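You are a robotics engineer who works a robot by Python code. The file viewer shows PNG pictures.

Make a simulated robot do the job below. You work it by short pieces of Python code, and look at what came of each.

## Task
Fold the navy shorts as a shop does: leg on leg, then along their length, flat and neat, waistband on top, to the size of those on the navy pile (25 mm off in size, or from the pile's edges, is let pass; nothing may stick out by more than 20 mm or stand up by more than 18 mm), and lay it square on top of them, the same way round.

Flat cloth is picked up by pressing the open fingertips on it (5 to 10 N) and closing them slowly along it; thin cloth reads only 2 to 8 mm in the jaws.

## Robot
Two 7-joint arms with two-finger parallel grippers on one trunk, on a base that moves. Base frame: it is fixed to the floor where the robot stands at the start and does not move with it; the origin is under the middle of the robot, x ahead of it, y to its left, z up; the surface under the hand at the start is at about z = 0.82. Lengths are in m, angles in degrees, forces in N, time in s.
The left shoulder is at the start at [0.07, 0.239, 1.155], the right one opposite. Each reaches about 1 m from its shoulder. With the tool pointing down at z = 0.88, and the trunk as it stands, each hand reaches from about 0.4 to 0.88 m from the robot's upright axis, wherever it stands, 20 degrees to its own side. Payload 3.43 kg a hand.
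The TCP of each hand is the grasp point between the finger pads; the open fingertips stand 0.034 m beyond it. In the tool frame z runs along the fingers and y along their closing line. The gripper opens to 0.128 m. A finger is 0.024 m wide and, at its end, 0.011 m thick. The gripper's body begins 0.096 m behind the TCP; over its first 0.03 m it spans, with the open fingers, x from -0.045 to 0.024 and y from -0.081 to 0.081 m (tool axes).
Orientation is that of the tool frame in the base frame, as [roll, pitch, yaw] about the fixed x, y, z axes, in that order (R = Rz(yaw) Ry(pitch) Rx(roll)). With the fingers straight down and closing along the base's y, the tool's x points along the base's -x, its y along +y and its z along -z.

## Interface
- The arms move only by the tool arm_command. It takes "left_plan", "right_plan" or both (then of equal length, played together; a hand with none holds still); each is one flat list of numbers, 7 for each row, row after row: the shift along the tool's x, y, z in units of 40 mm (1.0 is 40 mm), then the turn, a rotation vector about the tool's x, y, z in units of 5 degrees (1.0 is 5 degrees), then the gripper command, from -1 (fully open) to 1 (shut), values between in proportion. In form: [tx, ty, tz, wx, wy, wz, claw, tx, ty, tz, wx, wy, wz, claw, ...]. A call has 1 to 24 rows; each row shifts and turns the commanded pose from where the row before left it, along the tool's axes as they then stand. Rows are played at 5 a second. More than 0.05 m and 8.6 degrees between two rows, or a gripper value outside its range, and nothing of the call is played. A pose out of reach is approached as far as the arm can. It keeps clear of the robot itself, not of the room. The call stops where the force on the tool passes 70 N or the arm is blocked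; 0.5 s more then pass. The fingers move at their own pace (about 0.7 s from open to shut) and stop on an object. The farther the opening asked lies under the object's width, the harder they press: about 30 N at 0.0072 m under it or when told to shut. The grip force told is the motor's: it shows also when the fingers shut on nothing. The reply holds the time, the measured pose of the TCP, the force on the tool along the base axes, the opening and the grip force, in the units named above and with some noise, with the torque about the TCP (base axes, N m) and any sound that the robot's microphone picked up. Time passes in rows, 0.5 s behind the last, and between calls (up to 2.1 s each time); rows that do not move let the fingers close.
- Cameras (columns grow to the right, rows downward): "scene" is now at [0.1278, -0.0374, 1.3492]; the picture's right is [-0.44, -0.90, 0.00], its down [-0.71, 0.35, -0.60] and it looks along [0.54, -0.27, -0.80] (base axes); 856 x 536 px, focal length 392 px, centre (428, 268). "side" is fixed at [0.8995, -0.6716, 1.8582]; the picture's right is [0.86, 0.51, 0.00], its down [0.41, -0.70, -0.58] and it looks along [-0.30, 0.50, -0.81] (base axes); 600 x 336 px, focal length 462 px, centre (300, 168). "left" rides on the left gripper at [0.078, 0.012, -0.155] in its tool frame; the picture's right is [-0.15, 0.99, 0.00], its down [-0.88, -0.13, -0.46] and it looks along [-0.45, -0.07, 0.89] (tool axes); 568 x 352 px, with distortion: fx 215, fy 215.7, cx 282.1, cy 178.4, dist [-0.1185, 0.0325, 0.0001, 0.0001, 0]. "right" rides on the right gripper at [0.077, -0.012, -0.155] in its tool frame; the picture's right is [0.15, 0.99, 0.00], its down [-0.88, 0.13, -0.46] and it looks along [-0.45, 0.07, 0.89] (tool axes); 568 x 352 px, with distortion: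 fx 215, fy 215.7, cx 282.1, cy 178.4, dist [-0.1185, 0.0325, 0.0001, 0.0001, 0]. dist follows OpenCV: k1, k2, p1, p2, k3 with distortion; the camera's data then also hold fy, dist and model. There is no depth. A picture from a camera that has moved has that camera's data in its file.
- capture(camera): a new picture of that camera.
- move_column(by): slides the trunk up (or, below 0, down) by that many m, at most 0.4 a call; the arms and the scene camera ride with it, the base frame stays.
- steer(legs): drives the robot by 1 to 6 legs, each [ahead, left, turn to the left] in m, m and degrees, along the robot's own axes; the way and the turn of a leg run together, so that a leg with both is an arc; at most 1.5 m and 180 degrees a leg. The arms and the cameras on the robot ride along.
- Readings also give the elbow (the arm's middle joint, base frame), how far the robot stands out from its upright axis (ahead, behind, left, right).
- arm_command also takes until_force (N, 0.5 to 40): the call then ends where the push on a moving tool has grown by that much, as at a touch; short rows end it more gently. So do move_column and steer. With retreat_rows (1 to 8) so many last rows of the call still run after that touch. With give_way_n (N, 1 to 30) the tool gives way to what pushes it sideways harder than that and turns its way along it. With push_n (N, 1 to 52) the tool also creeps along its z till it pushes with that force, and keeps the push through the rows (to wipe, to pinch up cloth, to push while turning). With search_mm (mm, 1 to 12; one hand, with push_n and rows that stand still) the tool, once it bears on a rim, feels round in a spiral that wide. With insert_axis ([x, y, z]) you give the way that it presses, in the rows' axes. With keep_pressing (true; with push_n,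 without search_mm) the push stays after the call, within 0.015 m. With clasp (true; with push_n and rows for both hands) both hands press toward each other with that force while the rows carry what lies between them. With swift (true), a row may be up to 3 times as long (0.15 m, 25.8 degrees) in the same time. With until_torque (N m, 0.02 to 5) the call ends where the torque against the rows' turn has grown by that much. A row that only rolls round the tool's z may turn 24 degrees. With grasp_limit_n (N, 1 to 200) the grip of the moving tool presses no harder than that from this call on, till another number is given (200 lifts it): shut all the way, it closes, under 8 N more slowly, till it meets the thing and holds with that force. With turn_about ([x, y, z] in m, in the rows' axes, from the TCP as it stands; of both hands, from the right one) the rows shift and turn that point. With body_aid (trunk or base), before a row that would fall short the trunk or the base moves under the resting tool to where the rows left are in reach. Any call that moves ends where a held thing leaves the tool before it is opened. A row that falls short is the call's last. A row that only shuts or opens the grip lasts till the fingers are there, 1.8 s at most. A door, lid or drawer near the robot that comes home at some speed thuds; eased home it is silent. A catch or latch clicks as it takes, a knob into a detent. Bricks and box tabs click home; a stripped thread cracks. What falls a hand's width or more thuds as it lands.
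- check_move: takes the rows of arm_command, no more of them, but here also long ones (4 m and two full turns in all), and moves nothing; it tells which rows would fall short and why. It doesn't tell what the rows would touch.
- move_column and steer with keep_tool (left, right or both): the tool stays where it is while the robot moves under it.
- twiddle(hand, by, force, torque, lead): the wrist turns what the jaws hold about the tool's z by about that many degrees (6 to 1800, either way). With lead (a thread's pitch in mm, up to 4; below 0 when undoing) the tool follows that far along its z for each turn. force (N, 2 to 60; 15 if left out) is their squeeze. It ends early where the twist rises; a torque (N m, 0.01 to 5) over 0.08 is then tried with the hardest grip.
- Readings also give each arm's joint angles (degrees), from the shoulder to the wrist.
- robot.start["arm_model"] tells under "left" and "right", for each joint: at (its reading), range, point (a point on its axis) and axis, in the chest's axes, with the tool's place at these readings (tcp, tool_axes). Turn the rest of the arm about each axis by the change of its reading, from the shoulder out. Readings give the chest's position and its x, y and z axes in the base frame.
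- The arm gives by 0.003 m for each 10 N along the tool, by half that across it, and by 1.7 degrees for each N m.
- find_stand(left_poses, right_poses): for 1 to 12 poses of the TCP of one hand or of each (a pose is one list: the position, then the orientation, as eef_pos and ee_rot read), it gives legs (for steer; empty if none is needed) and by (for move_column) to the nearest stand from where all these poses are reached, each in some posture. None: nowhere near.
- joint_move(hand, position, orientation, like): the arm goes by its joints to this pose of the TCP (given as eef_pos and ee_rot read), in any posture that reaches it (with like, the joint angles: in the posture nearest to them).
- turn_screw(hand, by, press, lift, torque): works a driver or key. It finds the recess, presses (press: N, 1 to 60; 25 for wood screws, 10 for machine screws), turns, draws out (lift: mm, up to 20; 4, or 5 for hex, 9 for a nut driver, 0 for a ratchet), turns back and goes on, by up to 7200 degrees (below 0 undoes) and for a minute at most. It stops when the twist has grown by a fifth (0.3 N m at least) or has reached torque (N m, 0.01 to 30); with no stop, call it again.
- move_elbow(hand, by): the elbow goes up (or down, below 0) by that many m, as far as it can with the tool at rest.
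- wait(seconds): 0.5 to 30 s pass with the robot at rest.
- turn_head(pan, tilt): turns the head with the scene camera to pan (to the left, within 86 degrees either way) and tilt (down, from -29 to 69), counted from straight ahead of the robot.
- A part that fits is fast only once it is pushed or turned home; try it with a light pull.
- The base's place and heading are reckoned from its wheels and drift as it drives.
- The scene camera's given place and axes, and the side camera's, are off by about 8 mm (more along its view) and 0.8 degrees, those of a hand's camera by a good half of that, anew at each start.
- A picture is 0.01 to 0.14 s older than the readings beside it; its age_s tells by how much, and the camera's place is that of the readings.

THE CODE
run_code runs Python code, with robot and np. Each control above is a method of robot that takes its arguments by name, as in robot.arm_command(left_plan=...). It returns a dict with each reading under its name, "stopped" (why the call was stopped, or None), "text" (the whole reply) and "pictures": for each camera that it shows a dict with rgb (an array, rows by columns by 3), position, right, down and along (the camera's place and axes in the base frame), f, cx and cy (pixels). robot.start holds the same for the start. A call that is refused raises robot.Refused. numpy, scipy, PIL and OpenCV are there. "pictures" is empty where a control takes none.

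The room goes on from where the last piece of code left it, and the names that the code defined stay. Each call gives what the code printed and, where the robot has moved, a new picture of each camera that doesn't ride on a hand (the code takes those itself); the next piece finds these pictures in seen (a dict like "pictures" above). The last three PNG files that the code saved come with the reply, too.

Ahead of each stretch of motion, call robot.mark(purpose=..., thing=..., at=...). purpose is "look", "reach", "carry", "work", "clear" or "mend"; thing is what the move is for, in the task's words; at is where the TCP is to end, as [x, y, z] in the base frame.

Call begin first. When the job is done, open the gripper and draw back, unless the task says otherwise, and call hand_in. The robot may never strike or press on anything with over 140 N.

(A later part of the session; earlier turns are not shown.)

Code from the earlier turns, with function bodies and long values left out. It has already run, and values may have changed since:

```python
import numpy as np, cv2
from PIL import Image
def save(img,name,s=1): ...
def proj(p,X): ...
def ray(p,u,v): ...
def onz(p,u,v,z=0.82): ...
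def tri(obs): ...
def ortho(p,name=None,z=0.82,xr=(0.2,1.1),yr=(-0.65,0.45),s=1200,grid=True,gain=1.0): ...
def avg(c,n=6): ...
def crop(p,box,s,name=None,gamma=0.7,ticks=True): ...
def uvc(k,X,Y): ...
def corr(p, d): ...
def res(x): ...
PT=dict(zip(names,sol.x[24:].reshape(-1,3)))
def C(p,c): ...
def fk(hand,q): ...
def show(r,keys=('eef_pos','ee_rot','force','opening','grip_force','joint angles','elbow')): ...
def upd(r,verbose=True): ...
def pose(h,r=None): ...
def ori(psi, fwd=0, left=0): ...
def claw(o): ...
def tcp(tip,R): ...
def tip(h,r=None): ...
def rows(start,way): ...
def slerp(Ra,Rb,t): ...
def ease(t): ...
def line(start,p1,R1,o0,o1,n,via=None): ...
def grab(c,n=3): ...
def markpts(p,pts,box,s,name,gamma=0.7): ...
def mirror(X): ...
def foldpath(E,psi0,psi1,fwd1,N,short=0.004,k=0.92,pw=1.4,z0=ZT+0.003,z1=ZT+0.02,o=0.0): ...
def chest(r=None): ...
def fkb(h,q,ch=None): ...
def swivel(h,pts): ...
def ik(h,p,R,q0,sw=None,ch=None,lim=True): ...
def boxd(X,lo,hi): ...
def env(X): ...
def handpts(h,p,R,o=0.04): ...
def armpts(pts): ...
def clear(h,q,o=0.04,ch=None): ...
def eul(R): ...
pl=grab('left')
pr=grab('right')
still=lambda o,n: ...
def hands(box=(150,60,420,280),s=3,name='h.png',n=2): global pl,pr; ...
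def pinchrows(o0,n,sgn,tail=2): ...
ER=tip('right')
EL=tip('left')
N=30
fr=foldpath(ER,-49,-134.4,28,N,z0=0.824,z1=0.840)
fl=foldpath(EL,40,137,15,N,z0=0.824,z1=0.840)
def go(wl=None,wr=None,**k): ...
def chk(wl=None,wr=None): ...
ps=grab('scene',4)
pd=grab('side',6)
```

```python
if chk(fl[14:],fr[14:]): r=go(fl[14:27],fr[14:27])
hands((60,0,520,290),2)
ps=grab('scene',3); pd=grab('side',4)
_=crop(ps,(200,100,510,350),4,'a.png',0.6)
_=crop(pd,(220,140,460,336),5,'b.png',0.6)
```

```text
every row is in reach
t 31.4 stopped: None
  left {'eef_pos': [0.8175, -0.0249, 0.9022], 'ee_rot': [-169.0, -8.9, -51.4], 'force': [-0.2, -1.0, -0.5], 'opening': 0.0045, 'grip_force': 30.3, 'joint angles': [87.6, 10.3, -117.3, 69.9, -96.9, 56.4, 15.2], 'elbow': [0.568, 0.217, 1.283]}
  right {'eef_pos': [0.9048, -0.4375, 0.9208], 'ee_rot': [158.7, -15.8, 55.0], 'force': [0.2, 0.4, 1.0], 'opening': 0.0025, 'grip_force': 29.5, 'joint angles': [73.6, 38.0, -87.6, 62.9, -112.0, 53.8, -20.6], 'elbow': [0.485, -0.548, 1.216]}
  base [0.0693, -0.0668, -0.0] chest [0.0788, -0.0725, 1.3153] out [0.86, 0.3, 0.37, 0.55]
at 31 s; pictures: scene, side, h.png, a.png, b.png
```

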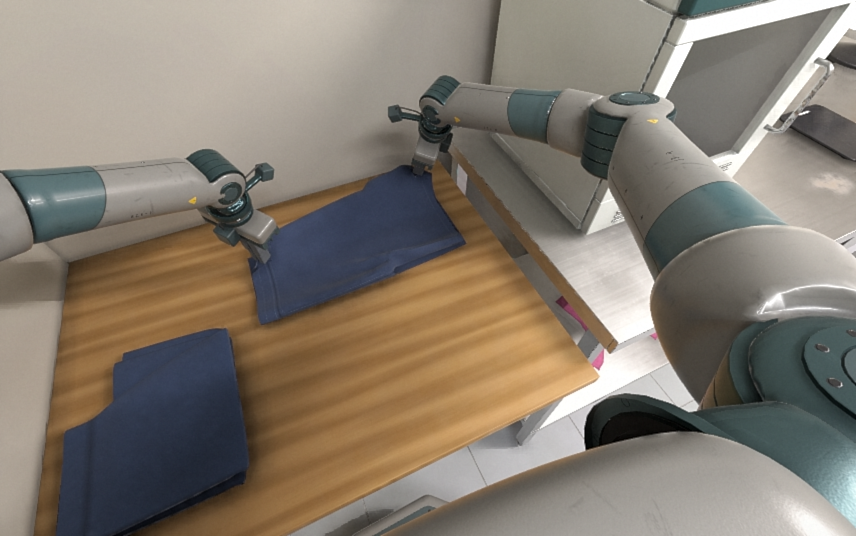

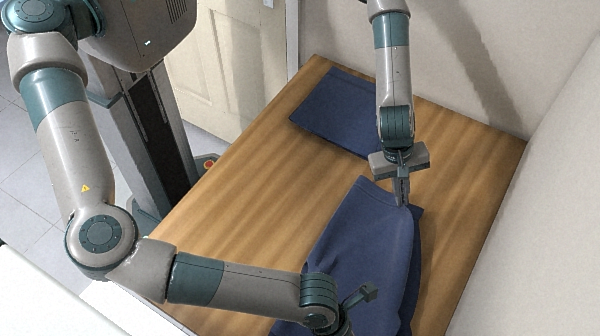

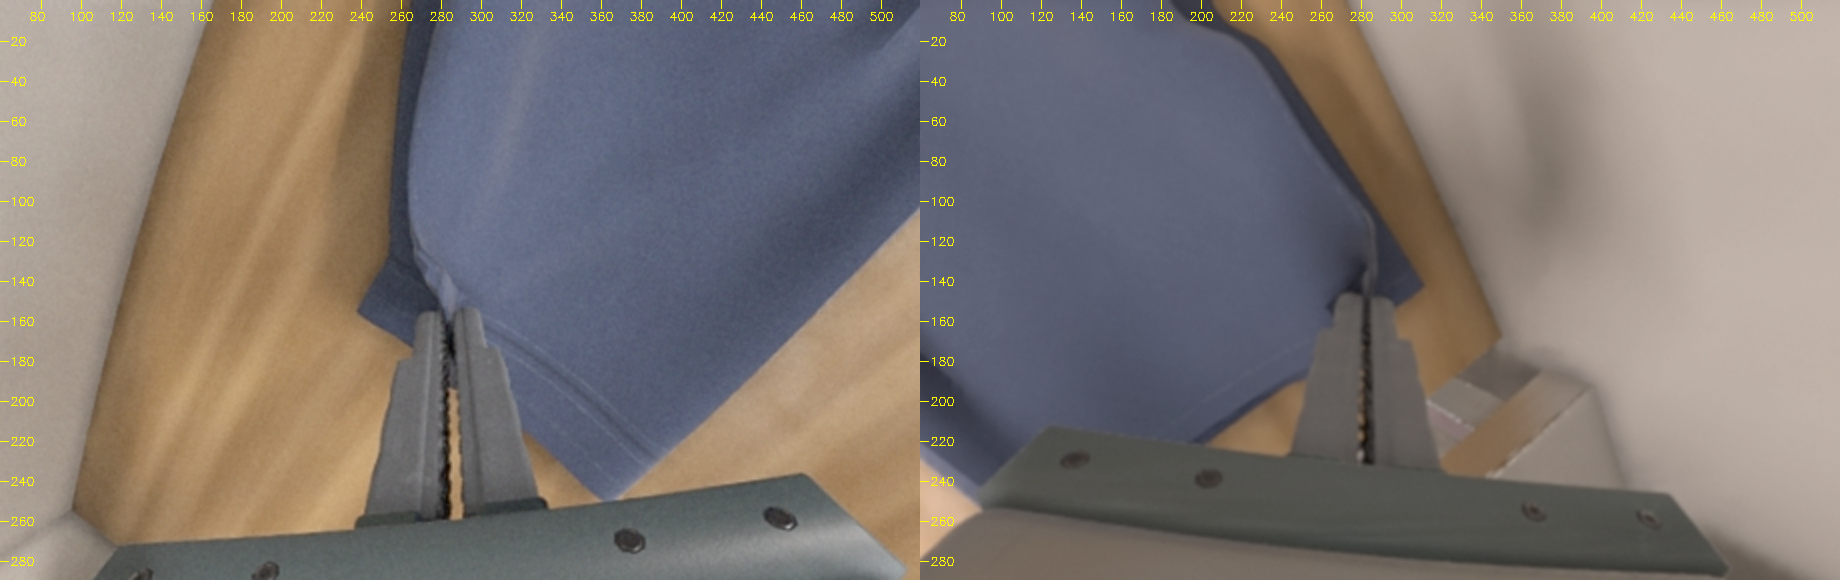

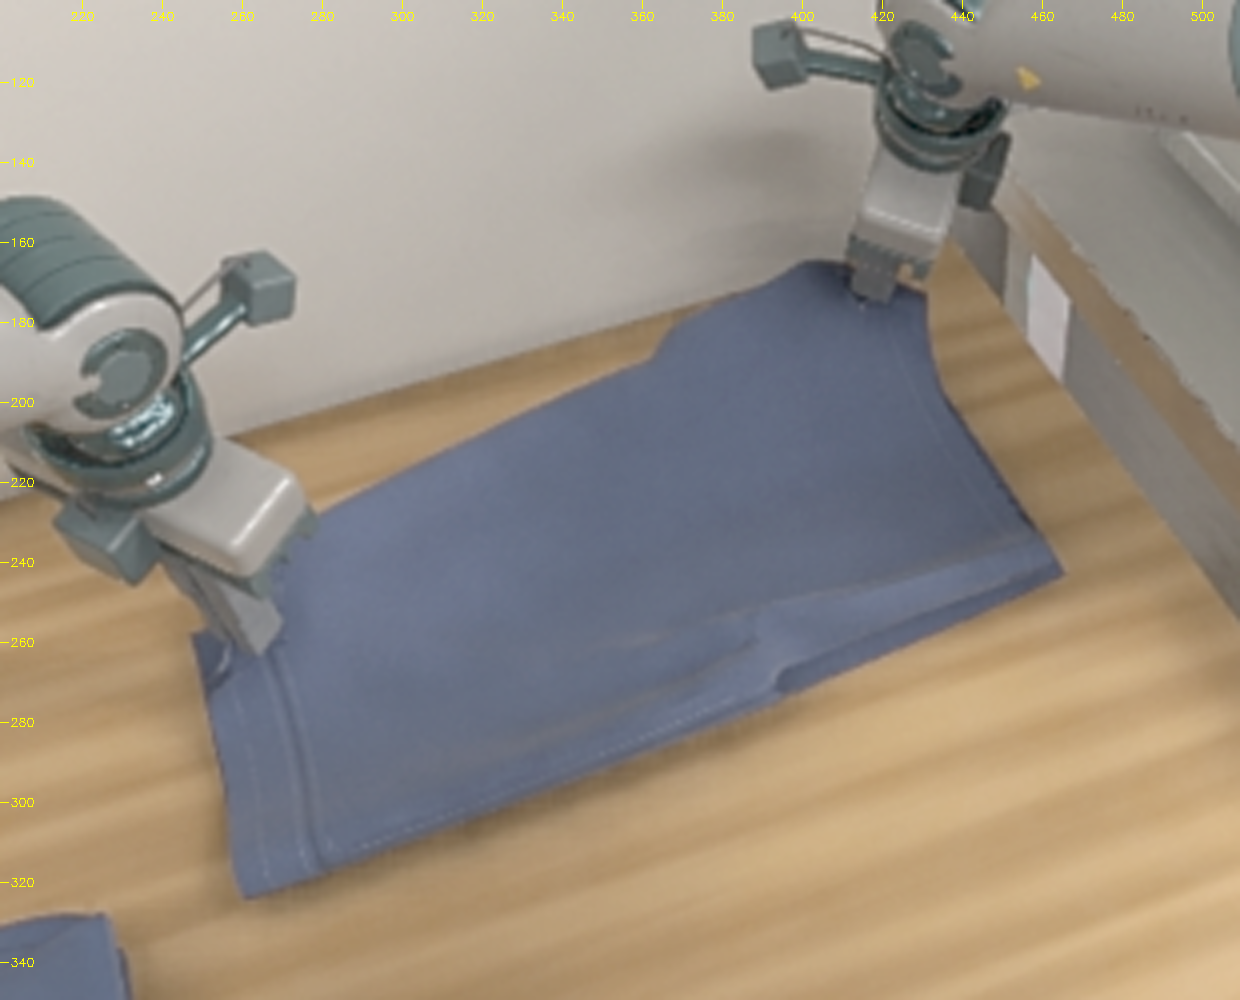

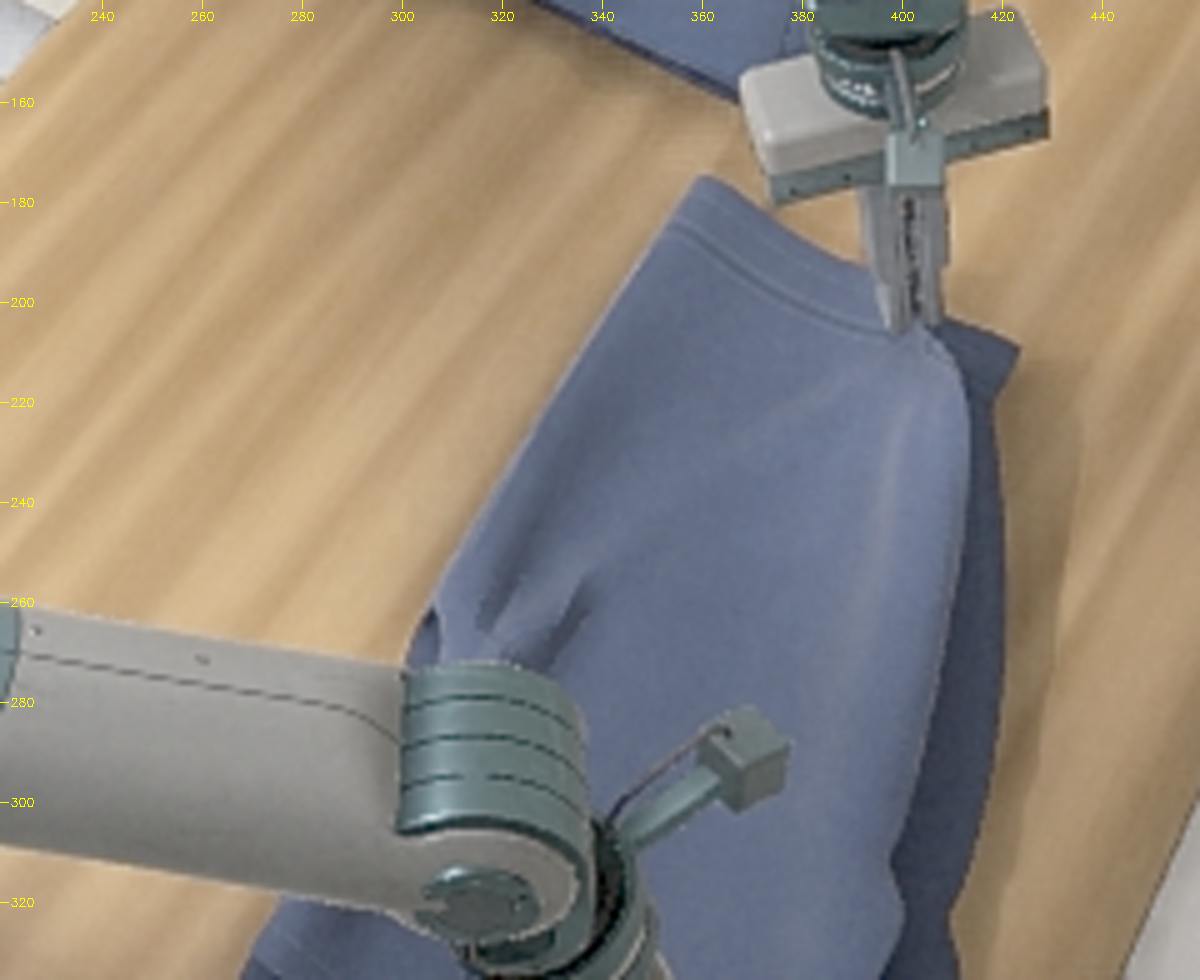

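```python
def orth2(p,z,xr,yr,s,pts=(),gain=1.6):
    im=ortho(p,None,z,xr,yr,s,gain=gain)
    for X in pts: cv2.drawMarker(im,(int((yr[1]-X[1])*s),int((xr[1]-X[0])*s)),(255,0,0),cv2.MARKER_CROSS,12,1)
    return im
ref=[PT[k] for k in ['crotch','seamX','hemFI','hemFO','wF','bF']]+[[0.6836,0.019]]
Image.fromarray(orth2(ps,0.83,(0.6,1.05),(-0.55,0.1),2000,ref)).save('a.png')
Image.fromarray(orth2(pd,0.83,(0.6,1.05),(-0.55,0.1),2000,ref)).save('b.png')
Image.fromarray(np.hstack([crop(pl,(284,0,568,280),3,gamma=.6),crop(pr,(0,0,284,280),3,gamma=.6)])).save('c.png')
print(tip('left'),tip('right'))
```

```text
[ 0.826 -0.025  0.869] [ 0.92  -0.438  0.89 ]
at 31 s; pictures: a.png, b.png, c.png
```

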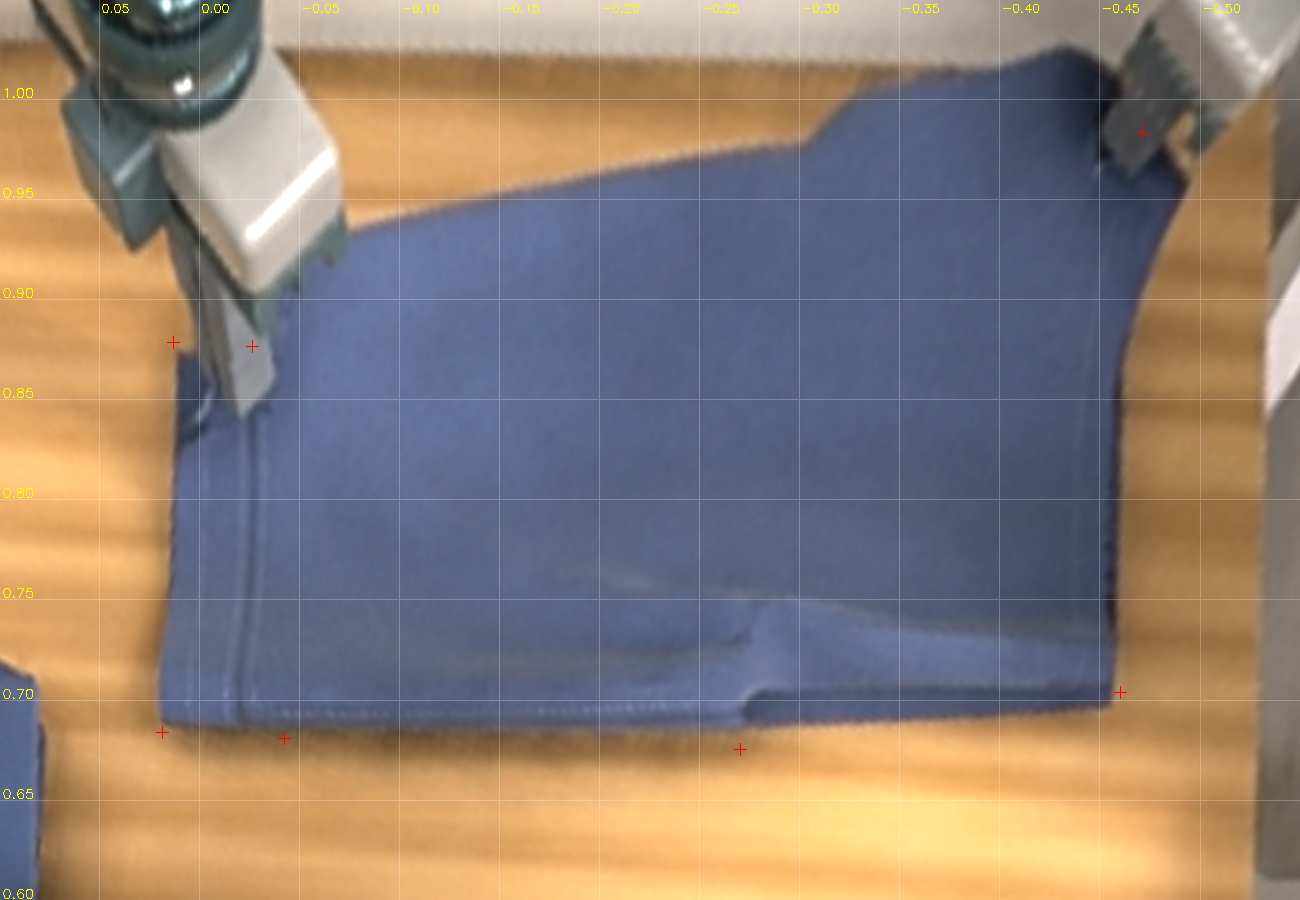

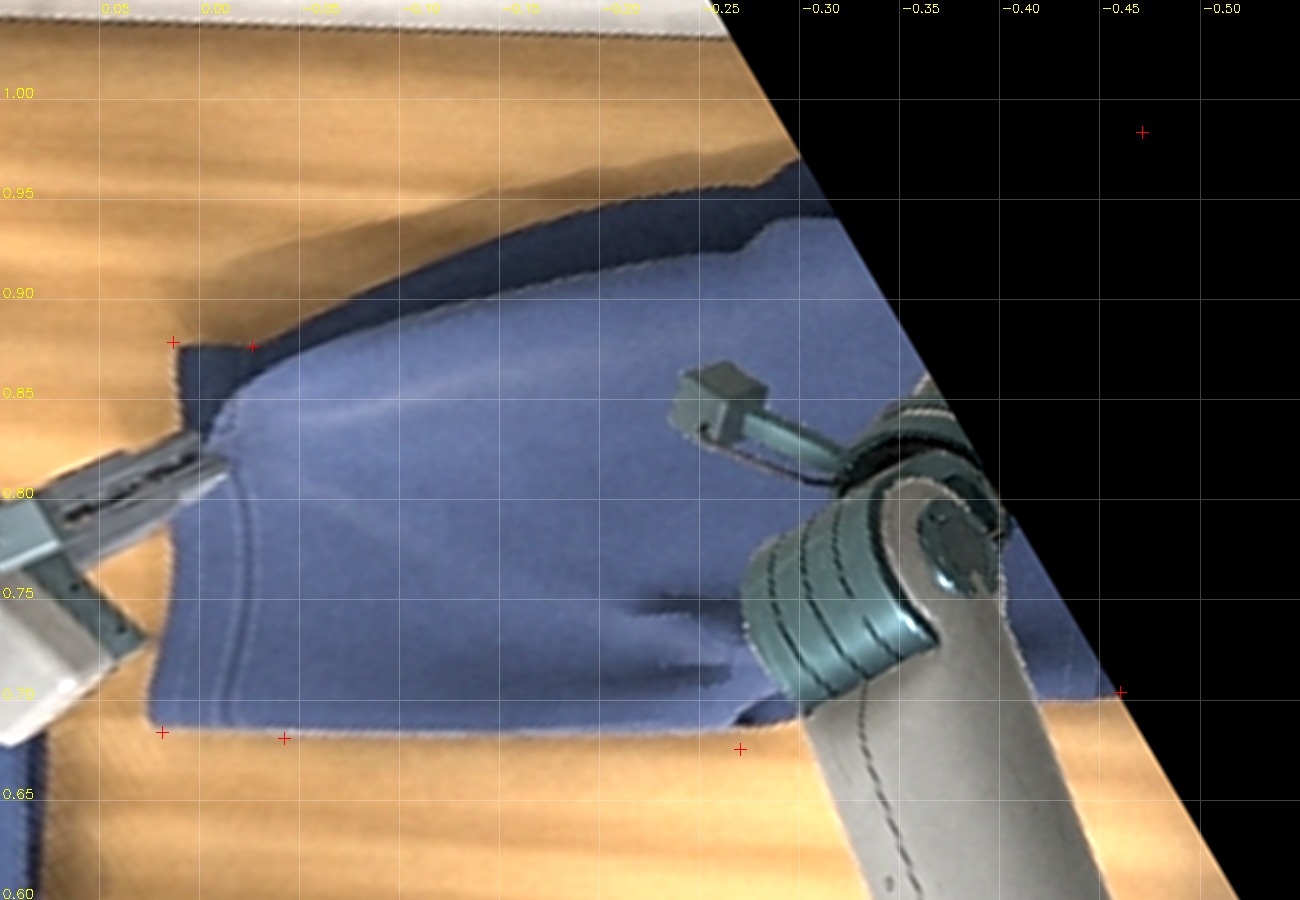

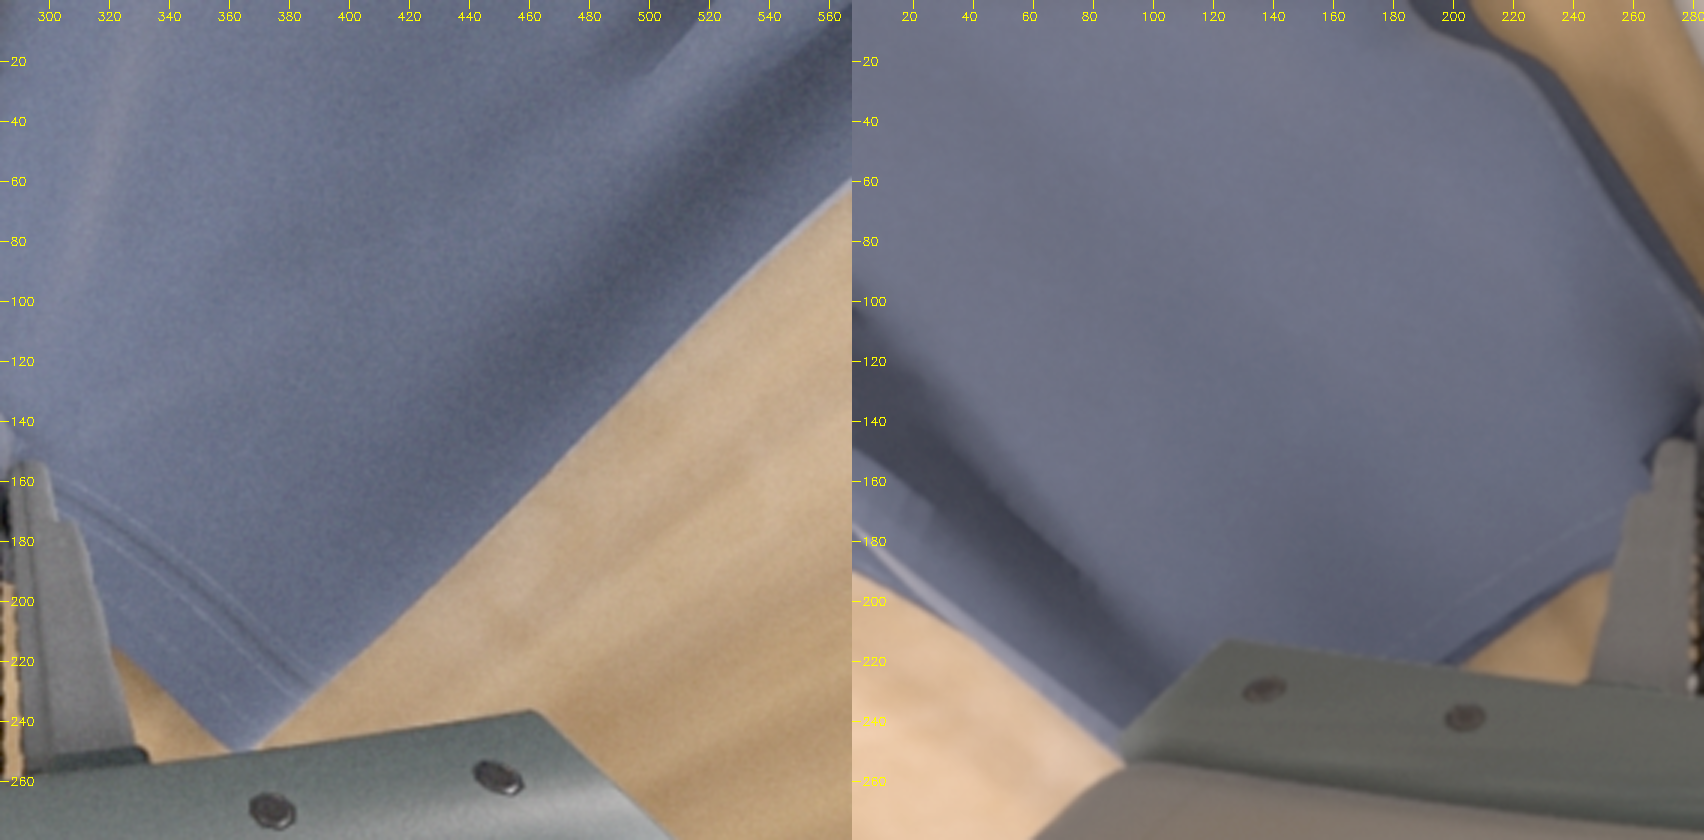

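```python
RLe=fl[-1][1]; RRe=fr[-1][1]
tL=np.array([0.836,-0.024,0.838]); tR=np.array([0.939,-0.436,0.840])
wl=line(pose('left'),tcp(tL,RLe),RLe,0,0,4,via=tcp(tL+[0,0,0.012],RLe)); wr=line(pose('right'),tcp(tR,RRe),RRe,0,0,4,via=tcp(tR+[-0.003,0,0.02],RRe))
r=go(wl,wr)
oL=np.array([0.685,0.73,0]); oR=np.array([0.715,-0.70,0])
robot.mark(purpose='clear',thing='navy shorts, folded leg on leg',at=[float(x) for x in tcp(tR+0.022*oR,RRe)])
wl=[(tcp(tL+oL*o/2+[0,0,o*0.09],RLe),RLe,o) for o in [0.012,0.024,0.036,0.046]]
wr=[(tcp(tR+oR*o/2+[0,0,o*0.16],RRe),RRe,o) for o in [0.012,0.024,0.036,0.046]]
r=go(wl,wr)
hands()
```

```text
t 32.8 stopped: None
  left {'eef_pos': [0.8272, -0.0243, 0.8708], 'ee_rot': [-169.2, -11.1, -43.8], 'force': [0.7, -1.0, 0.3], 'opening': 0.0045, 'grip_force': 30.2, 'joint angles': [84.3, 9.0, -117.6, 65.5, -99.3, 54.1, 22.2], 'elbow': [0.566, 0.206, 1.258]}
  right {'eef_pos': [0.9226, -0.4362, 0.8703], 'ee_rot': [159.0, -19.1, 49.1], 'force': [0.4, 0.7, 1.2], 'opening': 0.0025, 'grip_force': 30.2, 'joint angles': [69.3, 33.2, -86.5, 53.2, -113.0, 47.5, -17.8], 'elbow': [0.494, -0.518, 1.185]}
  base [0.0693, -0.0668, -0.0] chest [0.0787, -0.0724, 1.3153] out [0.88, 0.3, 0.36, 0.52]
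t 34.8 stopped: None
  left {'eef_pos': [0.8428, -0.0072, 0.8749], 'ee_rot': [-170.0, -10.7, -43.9], 'force': [0.1, 0.1, 0.1], 'opening': 0.0455, 'grip_force': 0.1, 'joint angles': [83.9, 9.7, -116.3, 62.0, -96.5, 54.5, 16.3], 'elbow': [0.565, 0.212, 1.256]}
  right {'eef_pos': [0.9396, -0.4526, 0.8773], 'ee_rot': [159.7, -19.3, 48.9], 'force': [1.0, 0.0, 0.6], 'opening': 0.0455, 'grip_force': 0.1, 'joint angles': [69.9, 30.9, -84.6, 45.1, -107.7, 47.4, -26.4], 'elbow': [0.504, -0.503, 1.187]}
  base [0.0693, -0.0668, -0.0] chest [0.0789, -0.0723, 1.3153] out [0.91, 0.3, 0.37, 0.5]
at 35 s; pictures: scene, side, h.png
```

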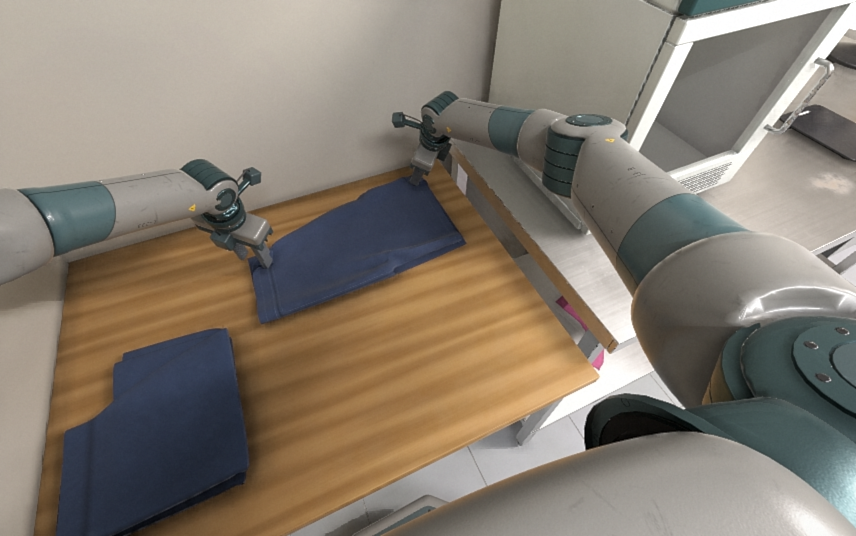

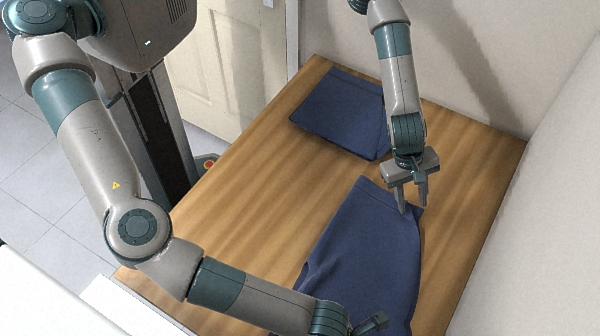

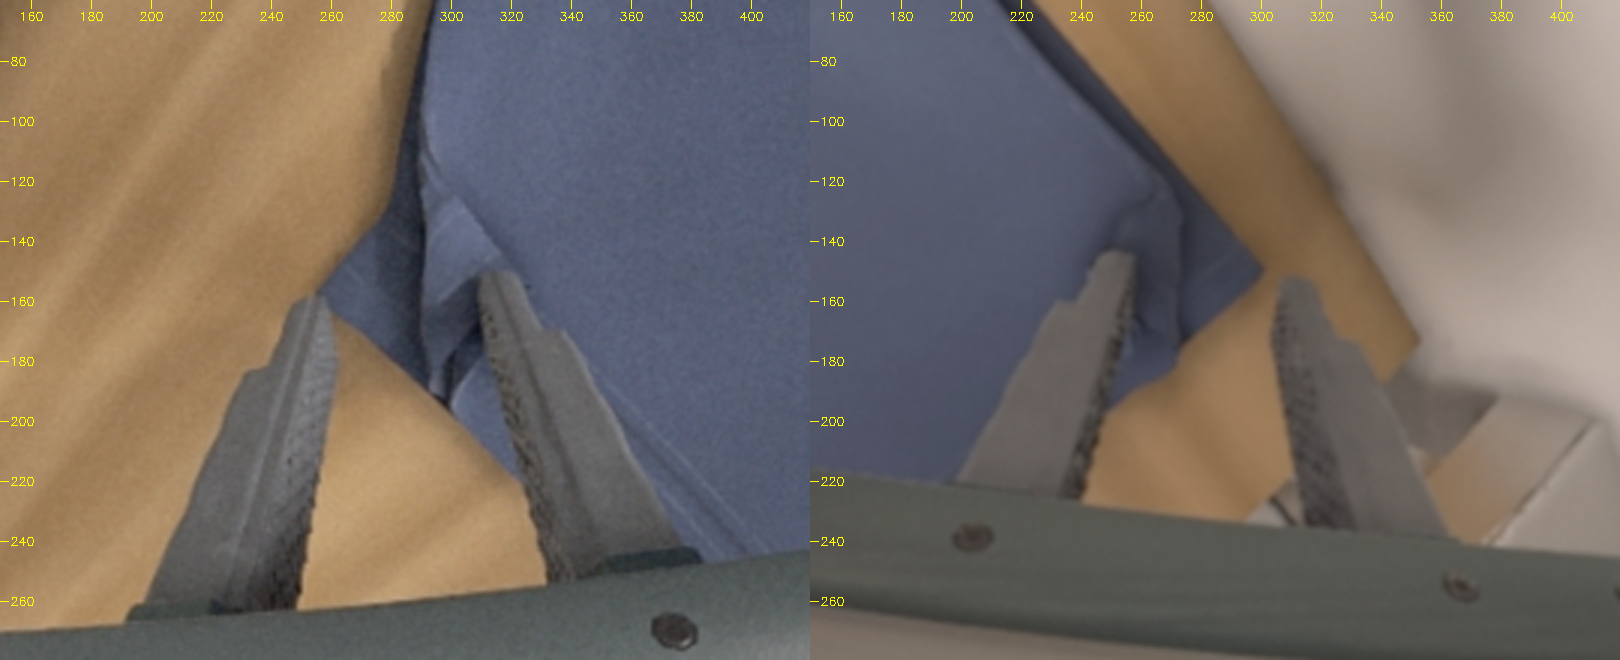

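```python
t0L=tip('left'); t0R=tip('right')
RR2=ori(-134.4,33)
prof=[(0.010,0.0),(0.020,0.0),(0.030,0.001),(0.038,0.006),(0.040,0.02),(0.034,0.045)]
wl=[(tcp(t0L+oL*a+[0,0,b],RLe),RLe,0.046) for a,b in prof]
wr=[(tcp(t0R+oR*a*0.9+[0,0,b],slerp(RRe,RR2,min(1,(i+1)/4))),slerp(RRe,RR2,min(1,(i+1)/4)),0.046) for i,(a,b) in enumerate(prof)]
print([ {k:round(float(v.min()),3) for k,v in env(handpts('right',w[0],w[1].as_matrix(),0.046)).items()} for w in wr[3:5]])
robot.mark(purpose='work',thing='brush the corners of the navy shorts flat',at=[float(x) for x in wr[-1][0]])
if chk(wl,wr): r=go(wl,wr)
hands()
```

```text
[{'cab': 0.08, 'counter': 0.036, 'back': 0.02, 'left': 0.769}, {'cab': 0.079, 'counter': 0.035, 'back': 0.019, 'left': 0.77}]
every row is in reach
t 36.5 stopped: None
  left {'eef_pos': [0.8661, 0.0178, 0.9197], 'ee_rot': [-169.8, -11.0, -43.9], 'force': [0.2, 0.1, -0.5], 'opening': 0.0455, 'grip_force': 0.0, 'joint angles': [87.6, 11.9, -115.6, 61.3, -92.3, 56.2, 11.2], 'elbow': [0.566, 0.227, 1.282]}
  right {'eef_pos': [0.9583, -0.4742, 0.9203], 'ee_rot': [154.7, -22.4, 50.7], 'force': [0.8, -0.8, 0.7], 'opening': 0.0455, 'grip_force': 0.0, 'joint angles': [72.1, 33.9, -84.2, 48.2, -110.0, 44.9, -25.3], 'elbow': [0.498, -0.523, 1.203]}
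  base [0.0692, -0.0668, -0.0] chest [0.0788, -0.0724, 1.3142] out [0.93, 0.3, 0.38, 0.52]
at 37 s; pictures: scene, side, h.png
```

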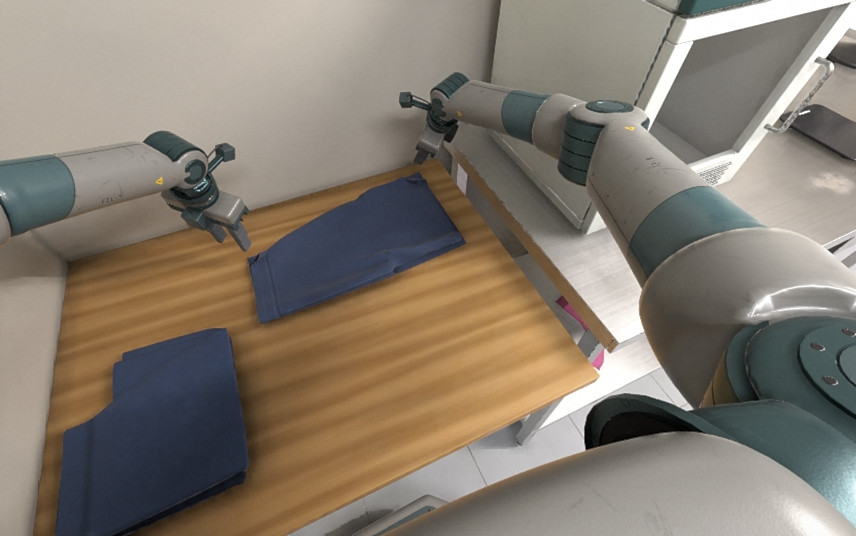

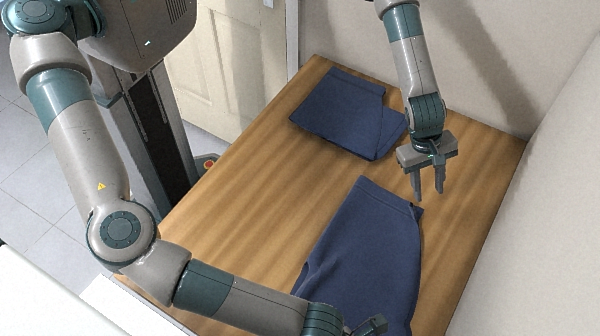

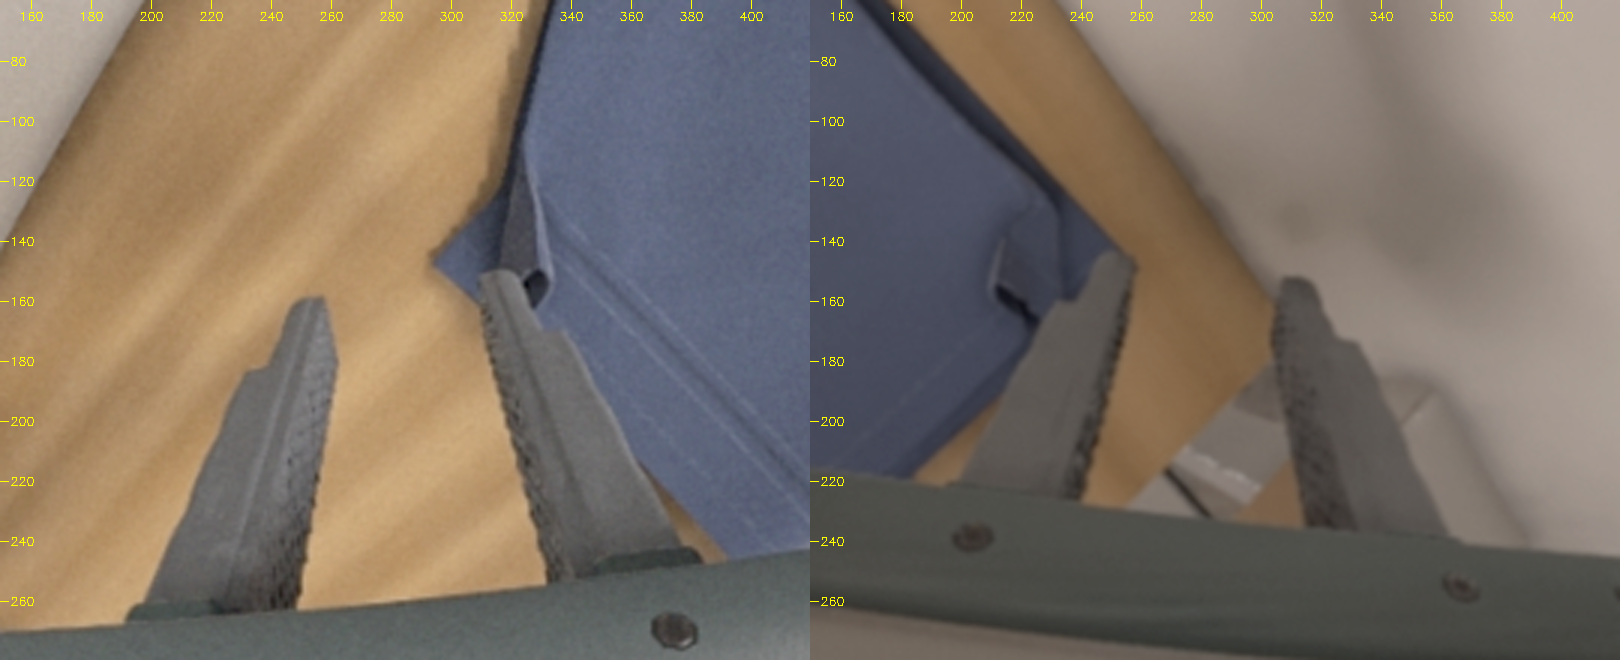

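```python
pl=grab('left',5); pr=grab('right',5); ps=grab('scene',5); pd=grab('side',8)
Image.fromarray(np.hstack([crop(pl,(270,90,370,200),8,gamma=.6),crop(pr,(180,90,280,200),8,gamma=.6)])).save('a.png')
Image.fromarray(np.hstack([crop(ps,(230,230,300,300),8,gamma=.6),crop(ps,(380,150,450,220),8,gamma=.6),crop(pd,(380,175,450,245),8,gamma=.6)])).save('b.png')
Image.fromarray(orth2(ps,0.83,(0.6,1.05),(-0.55,0.1),2000,ref)).save('c.png')
```

```text
at 37 s; pictures: a.png, b.png, c.png
```

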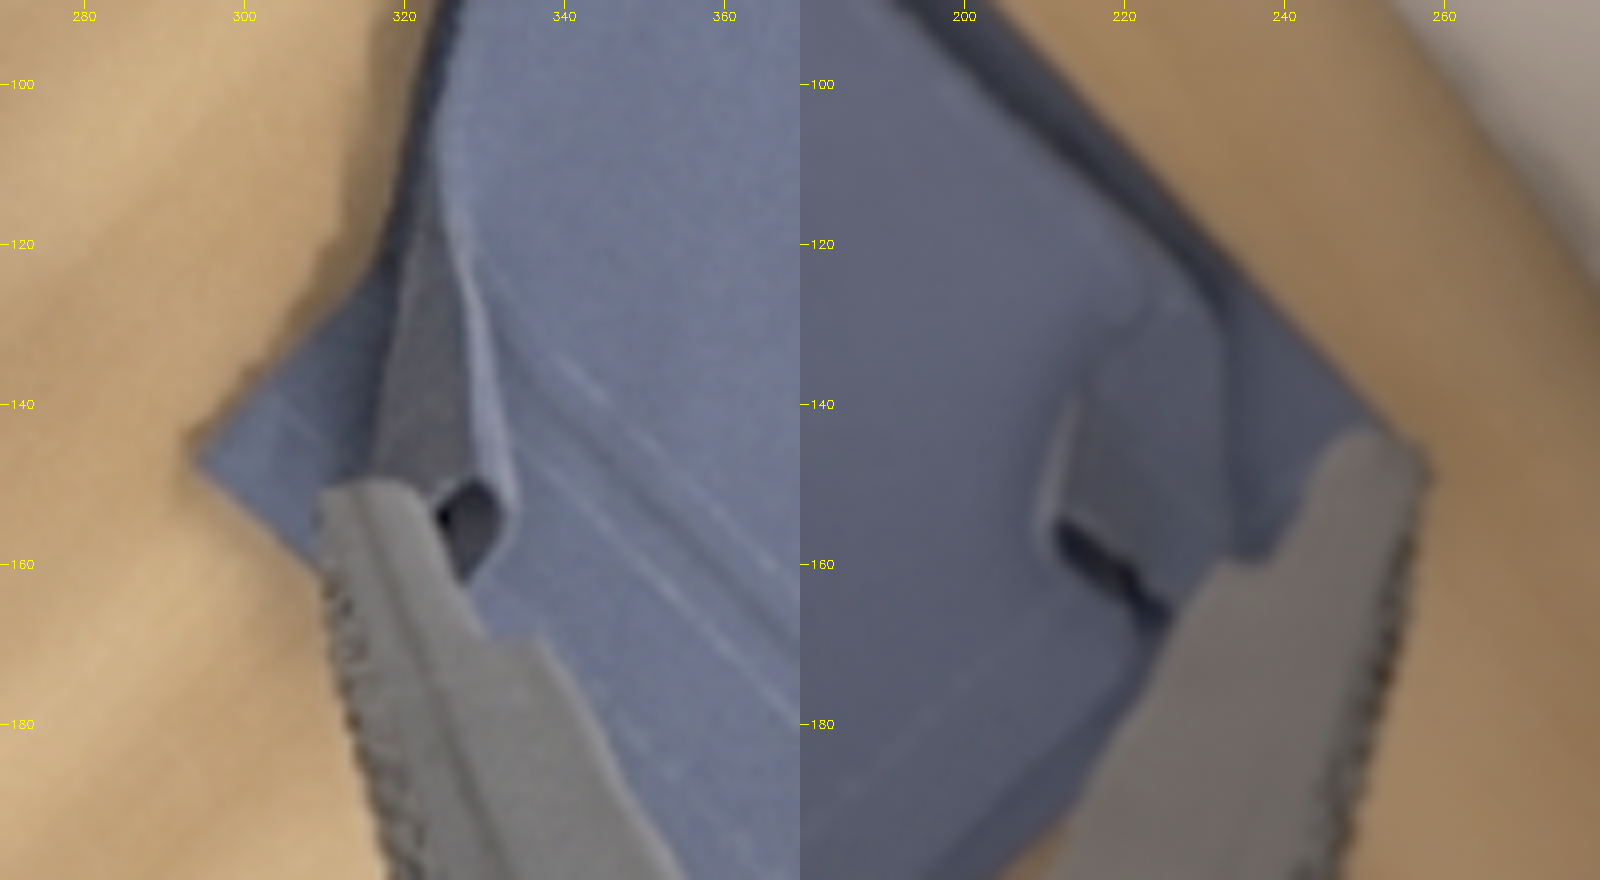

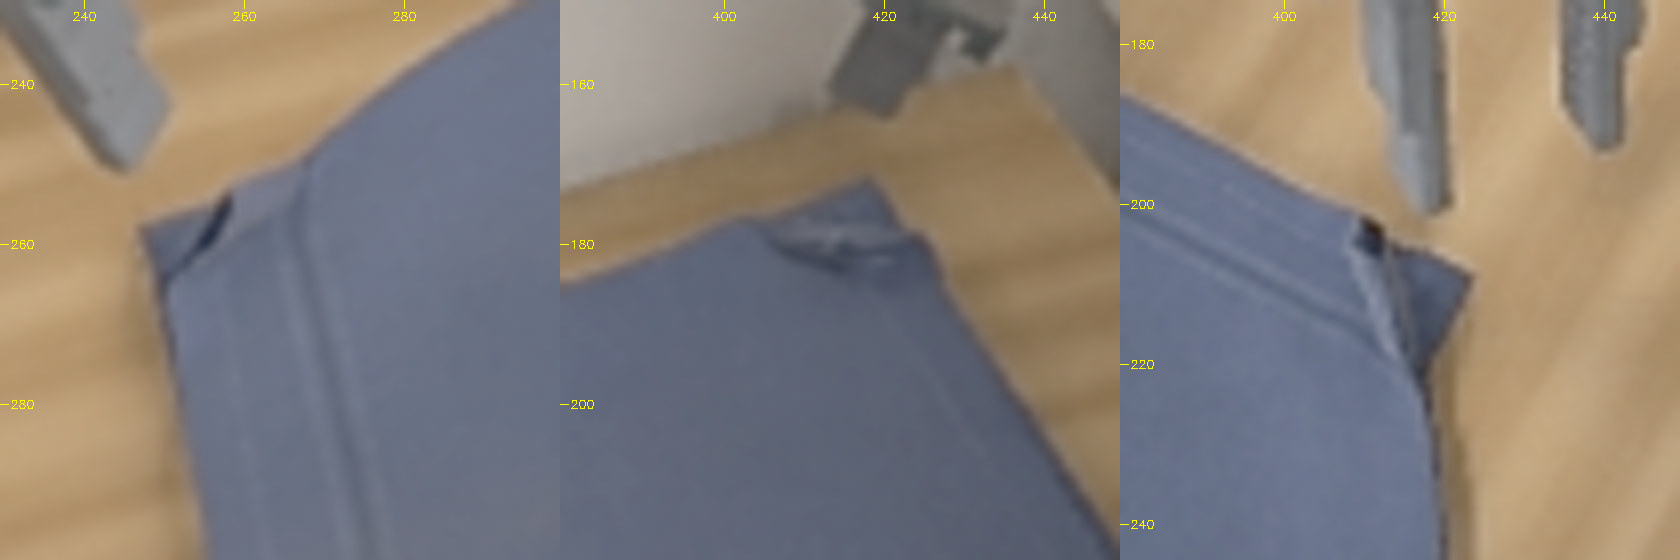

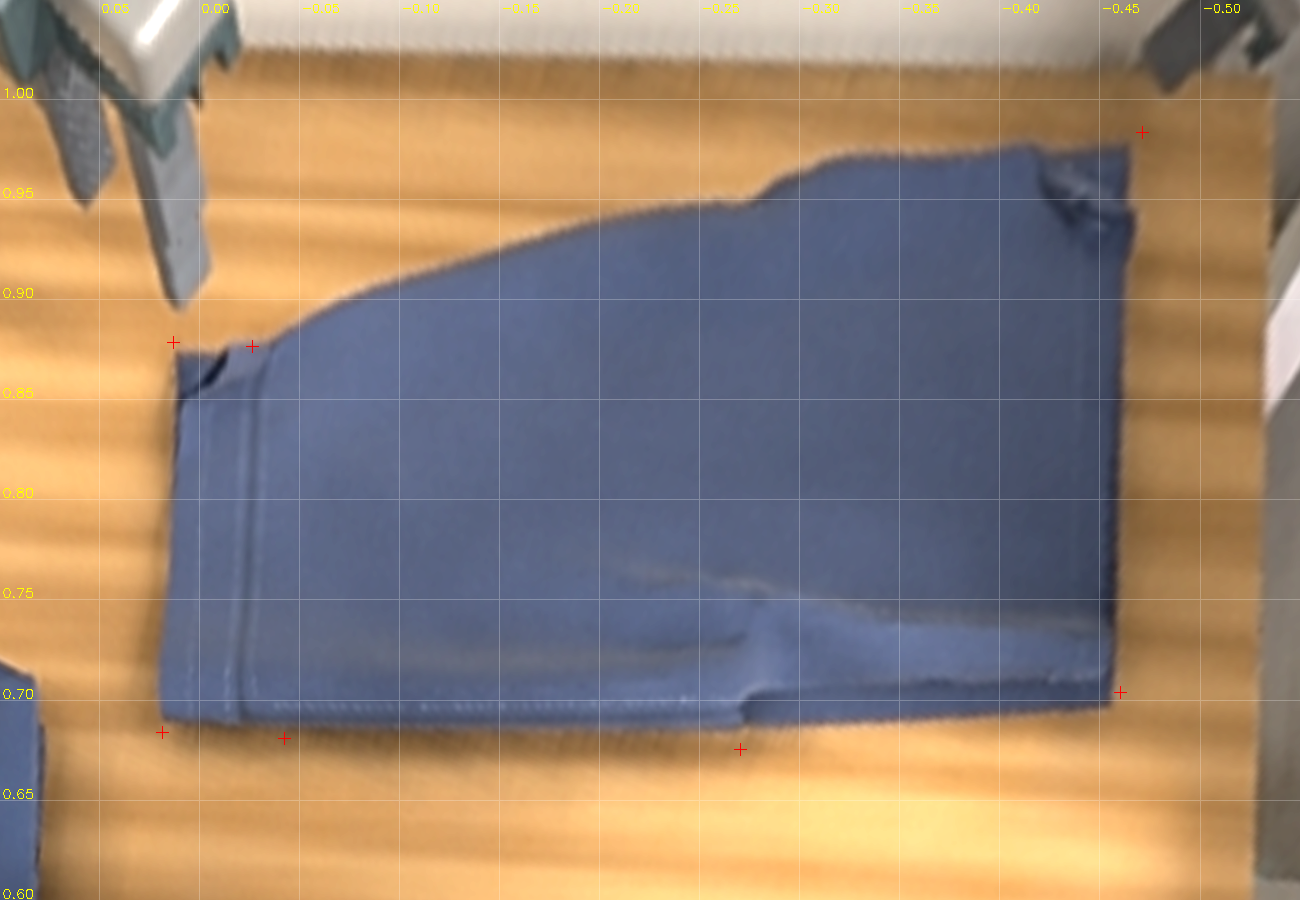

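```python
print('L tip',tri([(pl,329.3,149.8),(ps,258.5,253.3),(pd,409.8,203)]))
print('L lower corner',tri([(pl,293.5,146.8),(ps,246.8,258),(pd,423.5,208.8)]))
print('L base',onz(pl,316.5,146,0.83),onz(pl,321,112,0.83))
print('R tip',tri([(pr,211.4,155.1),(ps,415.1,182.3)]))
print('R lower corner',tri([(pr,258,148),(ps,418.5,171.5)]))
print('R base',onz(pr,232.5,130,0.83),onz(pr,233,158,0.83),onz(pr,211.4,155.1,0.84),onz(pr,213,139,0.84))
print('crotch bump',tri([(ps,390,252),(pd,308,262)]))
_=crop(ps,(330,210,480,310),8,'a.png',0.55)
_=crop(pd,(270,220,380,336),8,'b.png',0.55)
_=crop(pr,(0,0,230,260),4,'c.png',0.55)
```

```text
L tip (array([ 0.846, -0.016,  0.862]), [array([4.7, 4.1]), array([-1.6, -0.3]), array([1.4, 2.1])])
L lower corner (array([0.878, 0.013, 0.826]), [array([1.9, 1.5]), array([-0.3, -0.1]), array([0.9, 0.6])])
L base [ 0.862 -0.006  0.83 ] [ 0.883 -0.037  0.83 ]
R tip (array([ 0.938, -0.435,  0.834]), [array([0.6, 1.4]), array([-0.6,  0.1])])
R lower corner (array([ 0.987, -0.467,  0.822]), [array([0.6, 1.5]), array([-0.7,  0.1])])
R base [ 0.976 -0.428  0.83 ] [ 0.955 -0.452  0.83 ] [ 0.938 -0.433  0.84 ] [ 0.95  -0.421  0.84 ]
crotch bump (array([ 0.706, -0.279,  0.877]), [array([3.2, 0.8]), array([ 2.7, -1.5])])
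at 37 s; pictures: a.png, b.png, c.png
```

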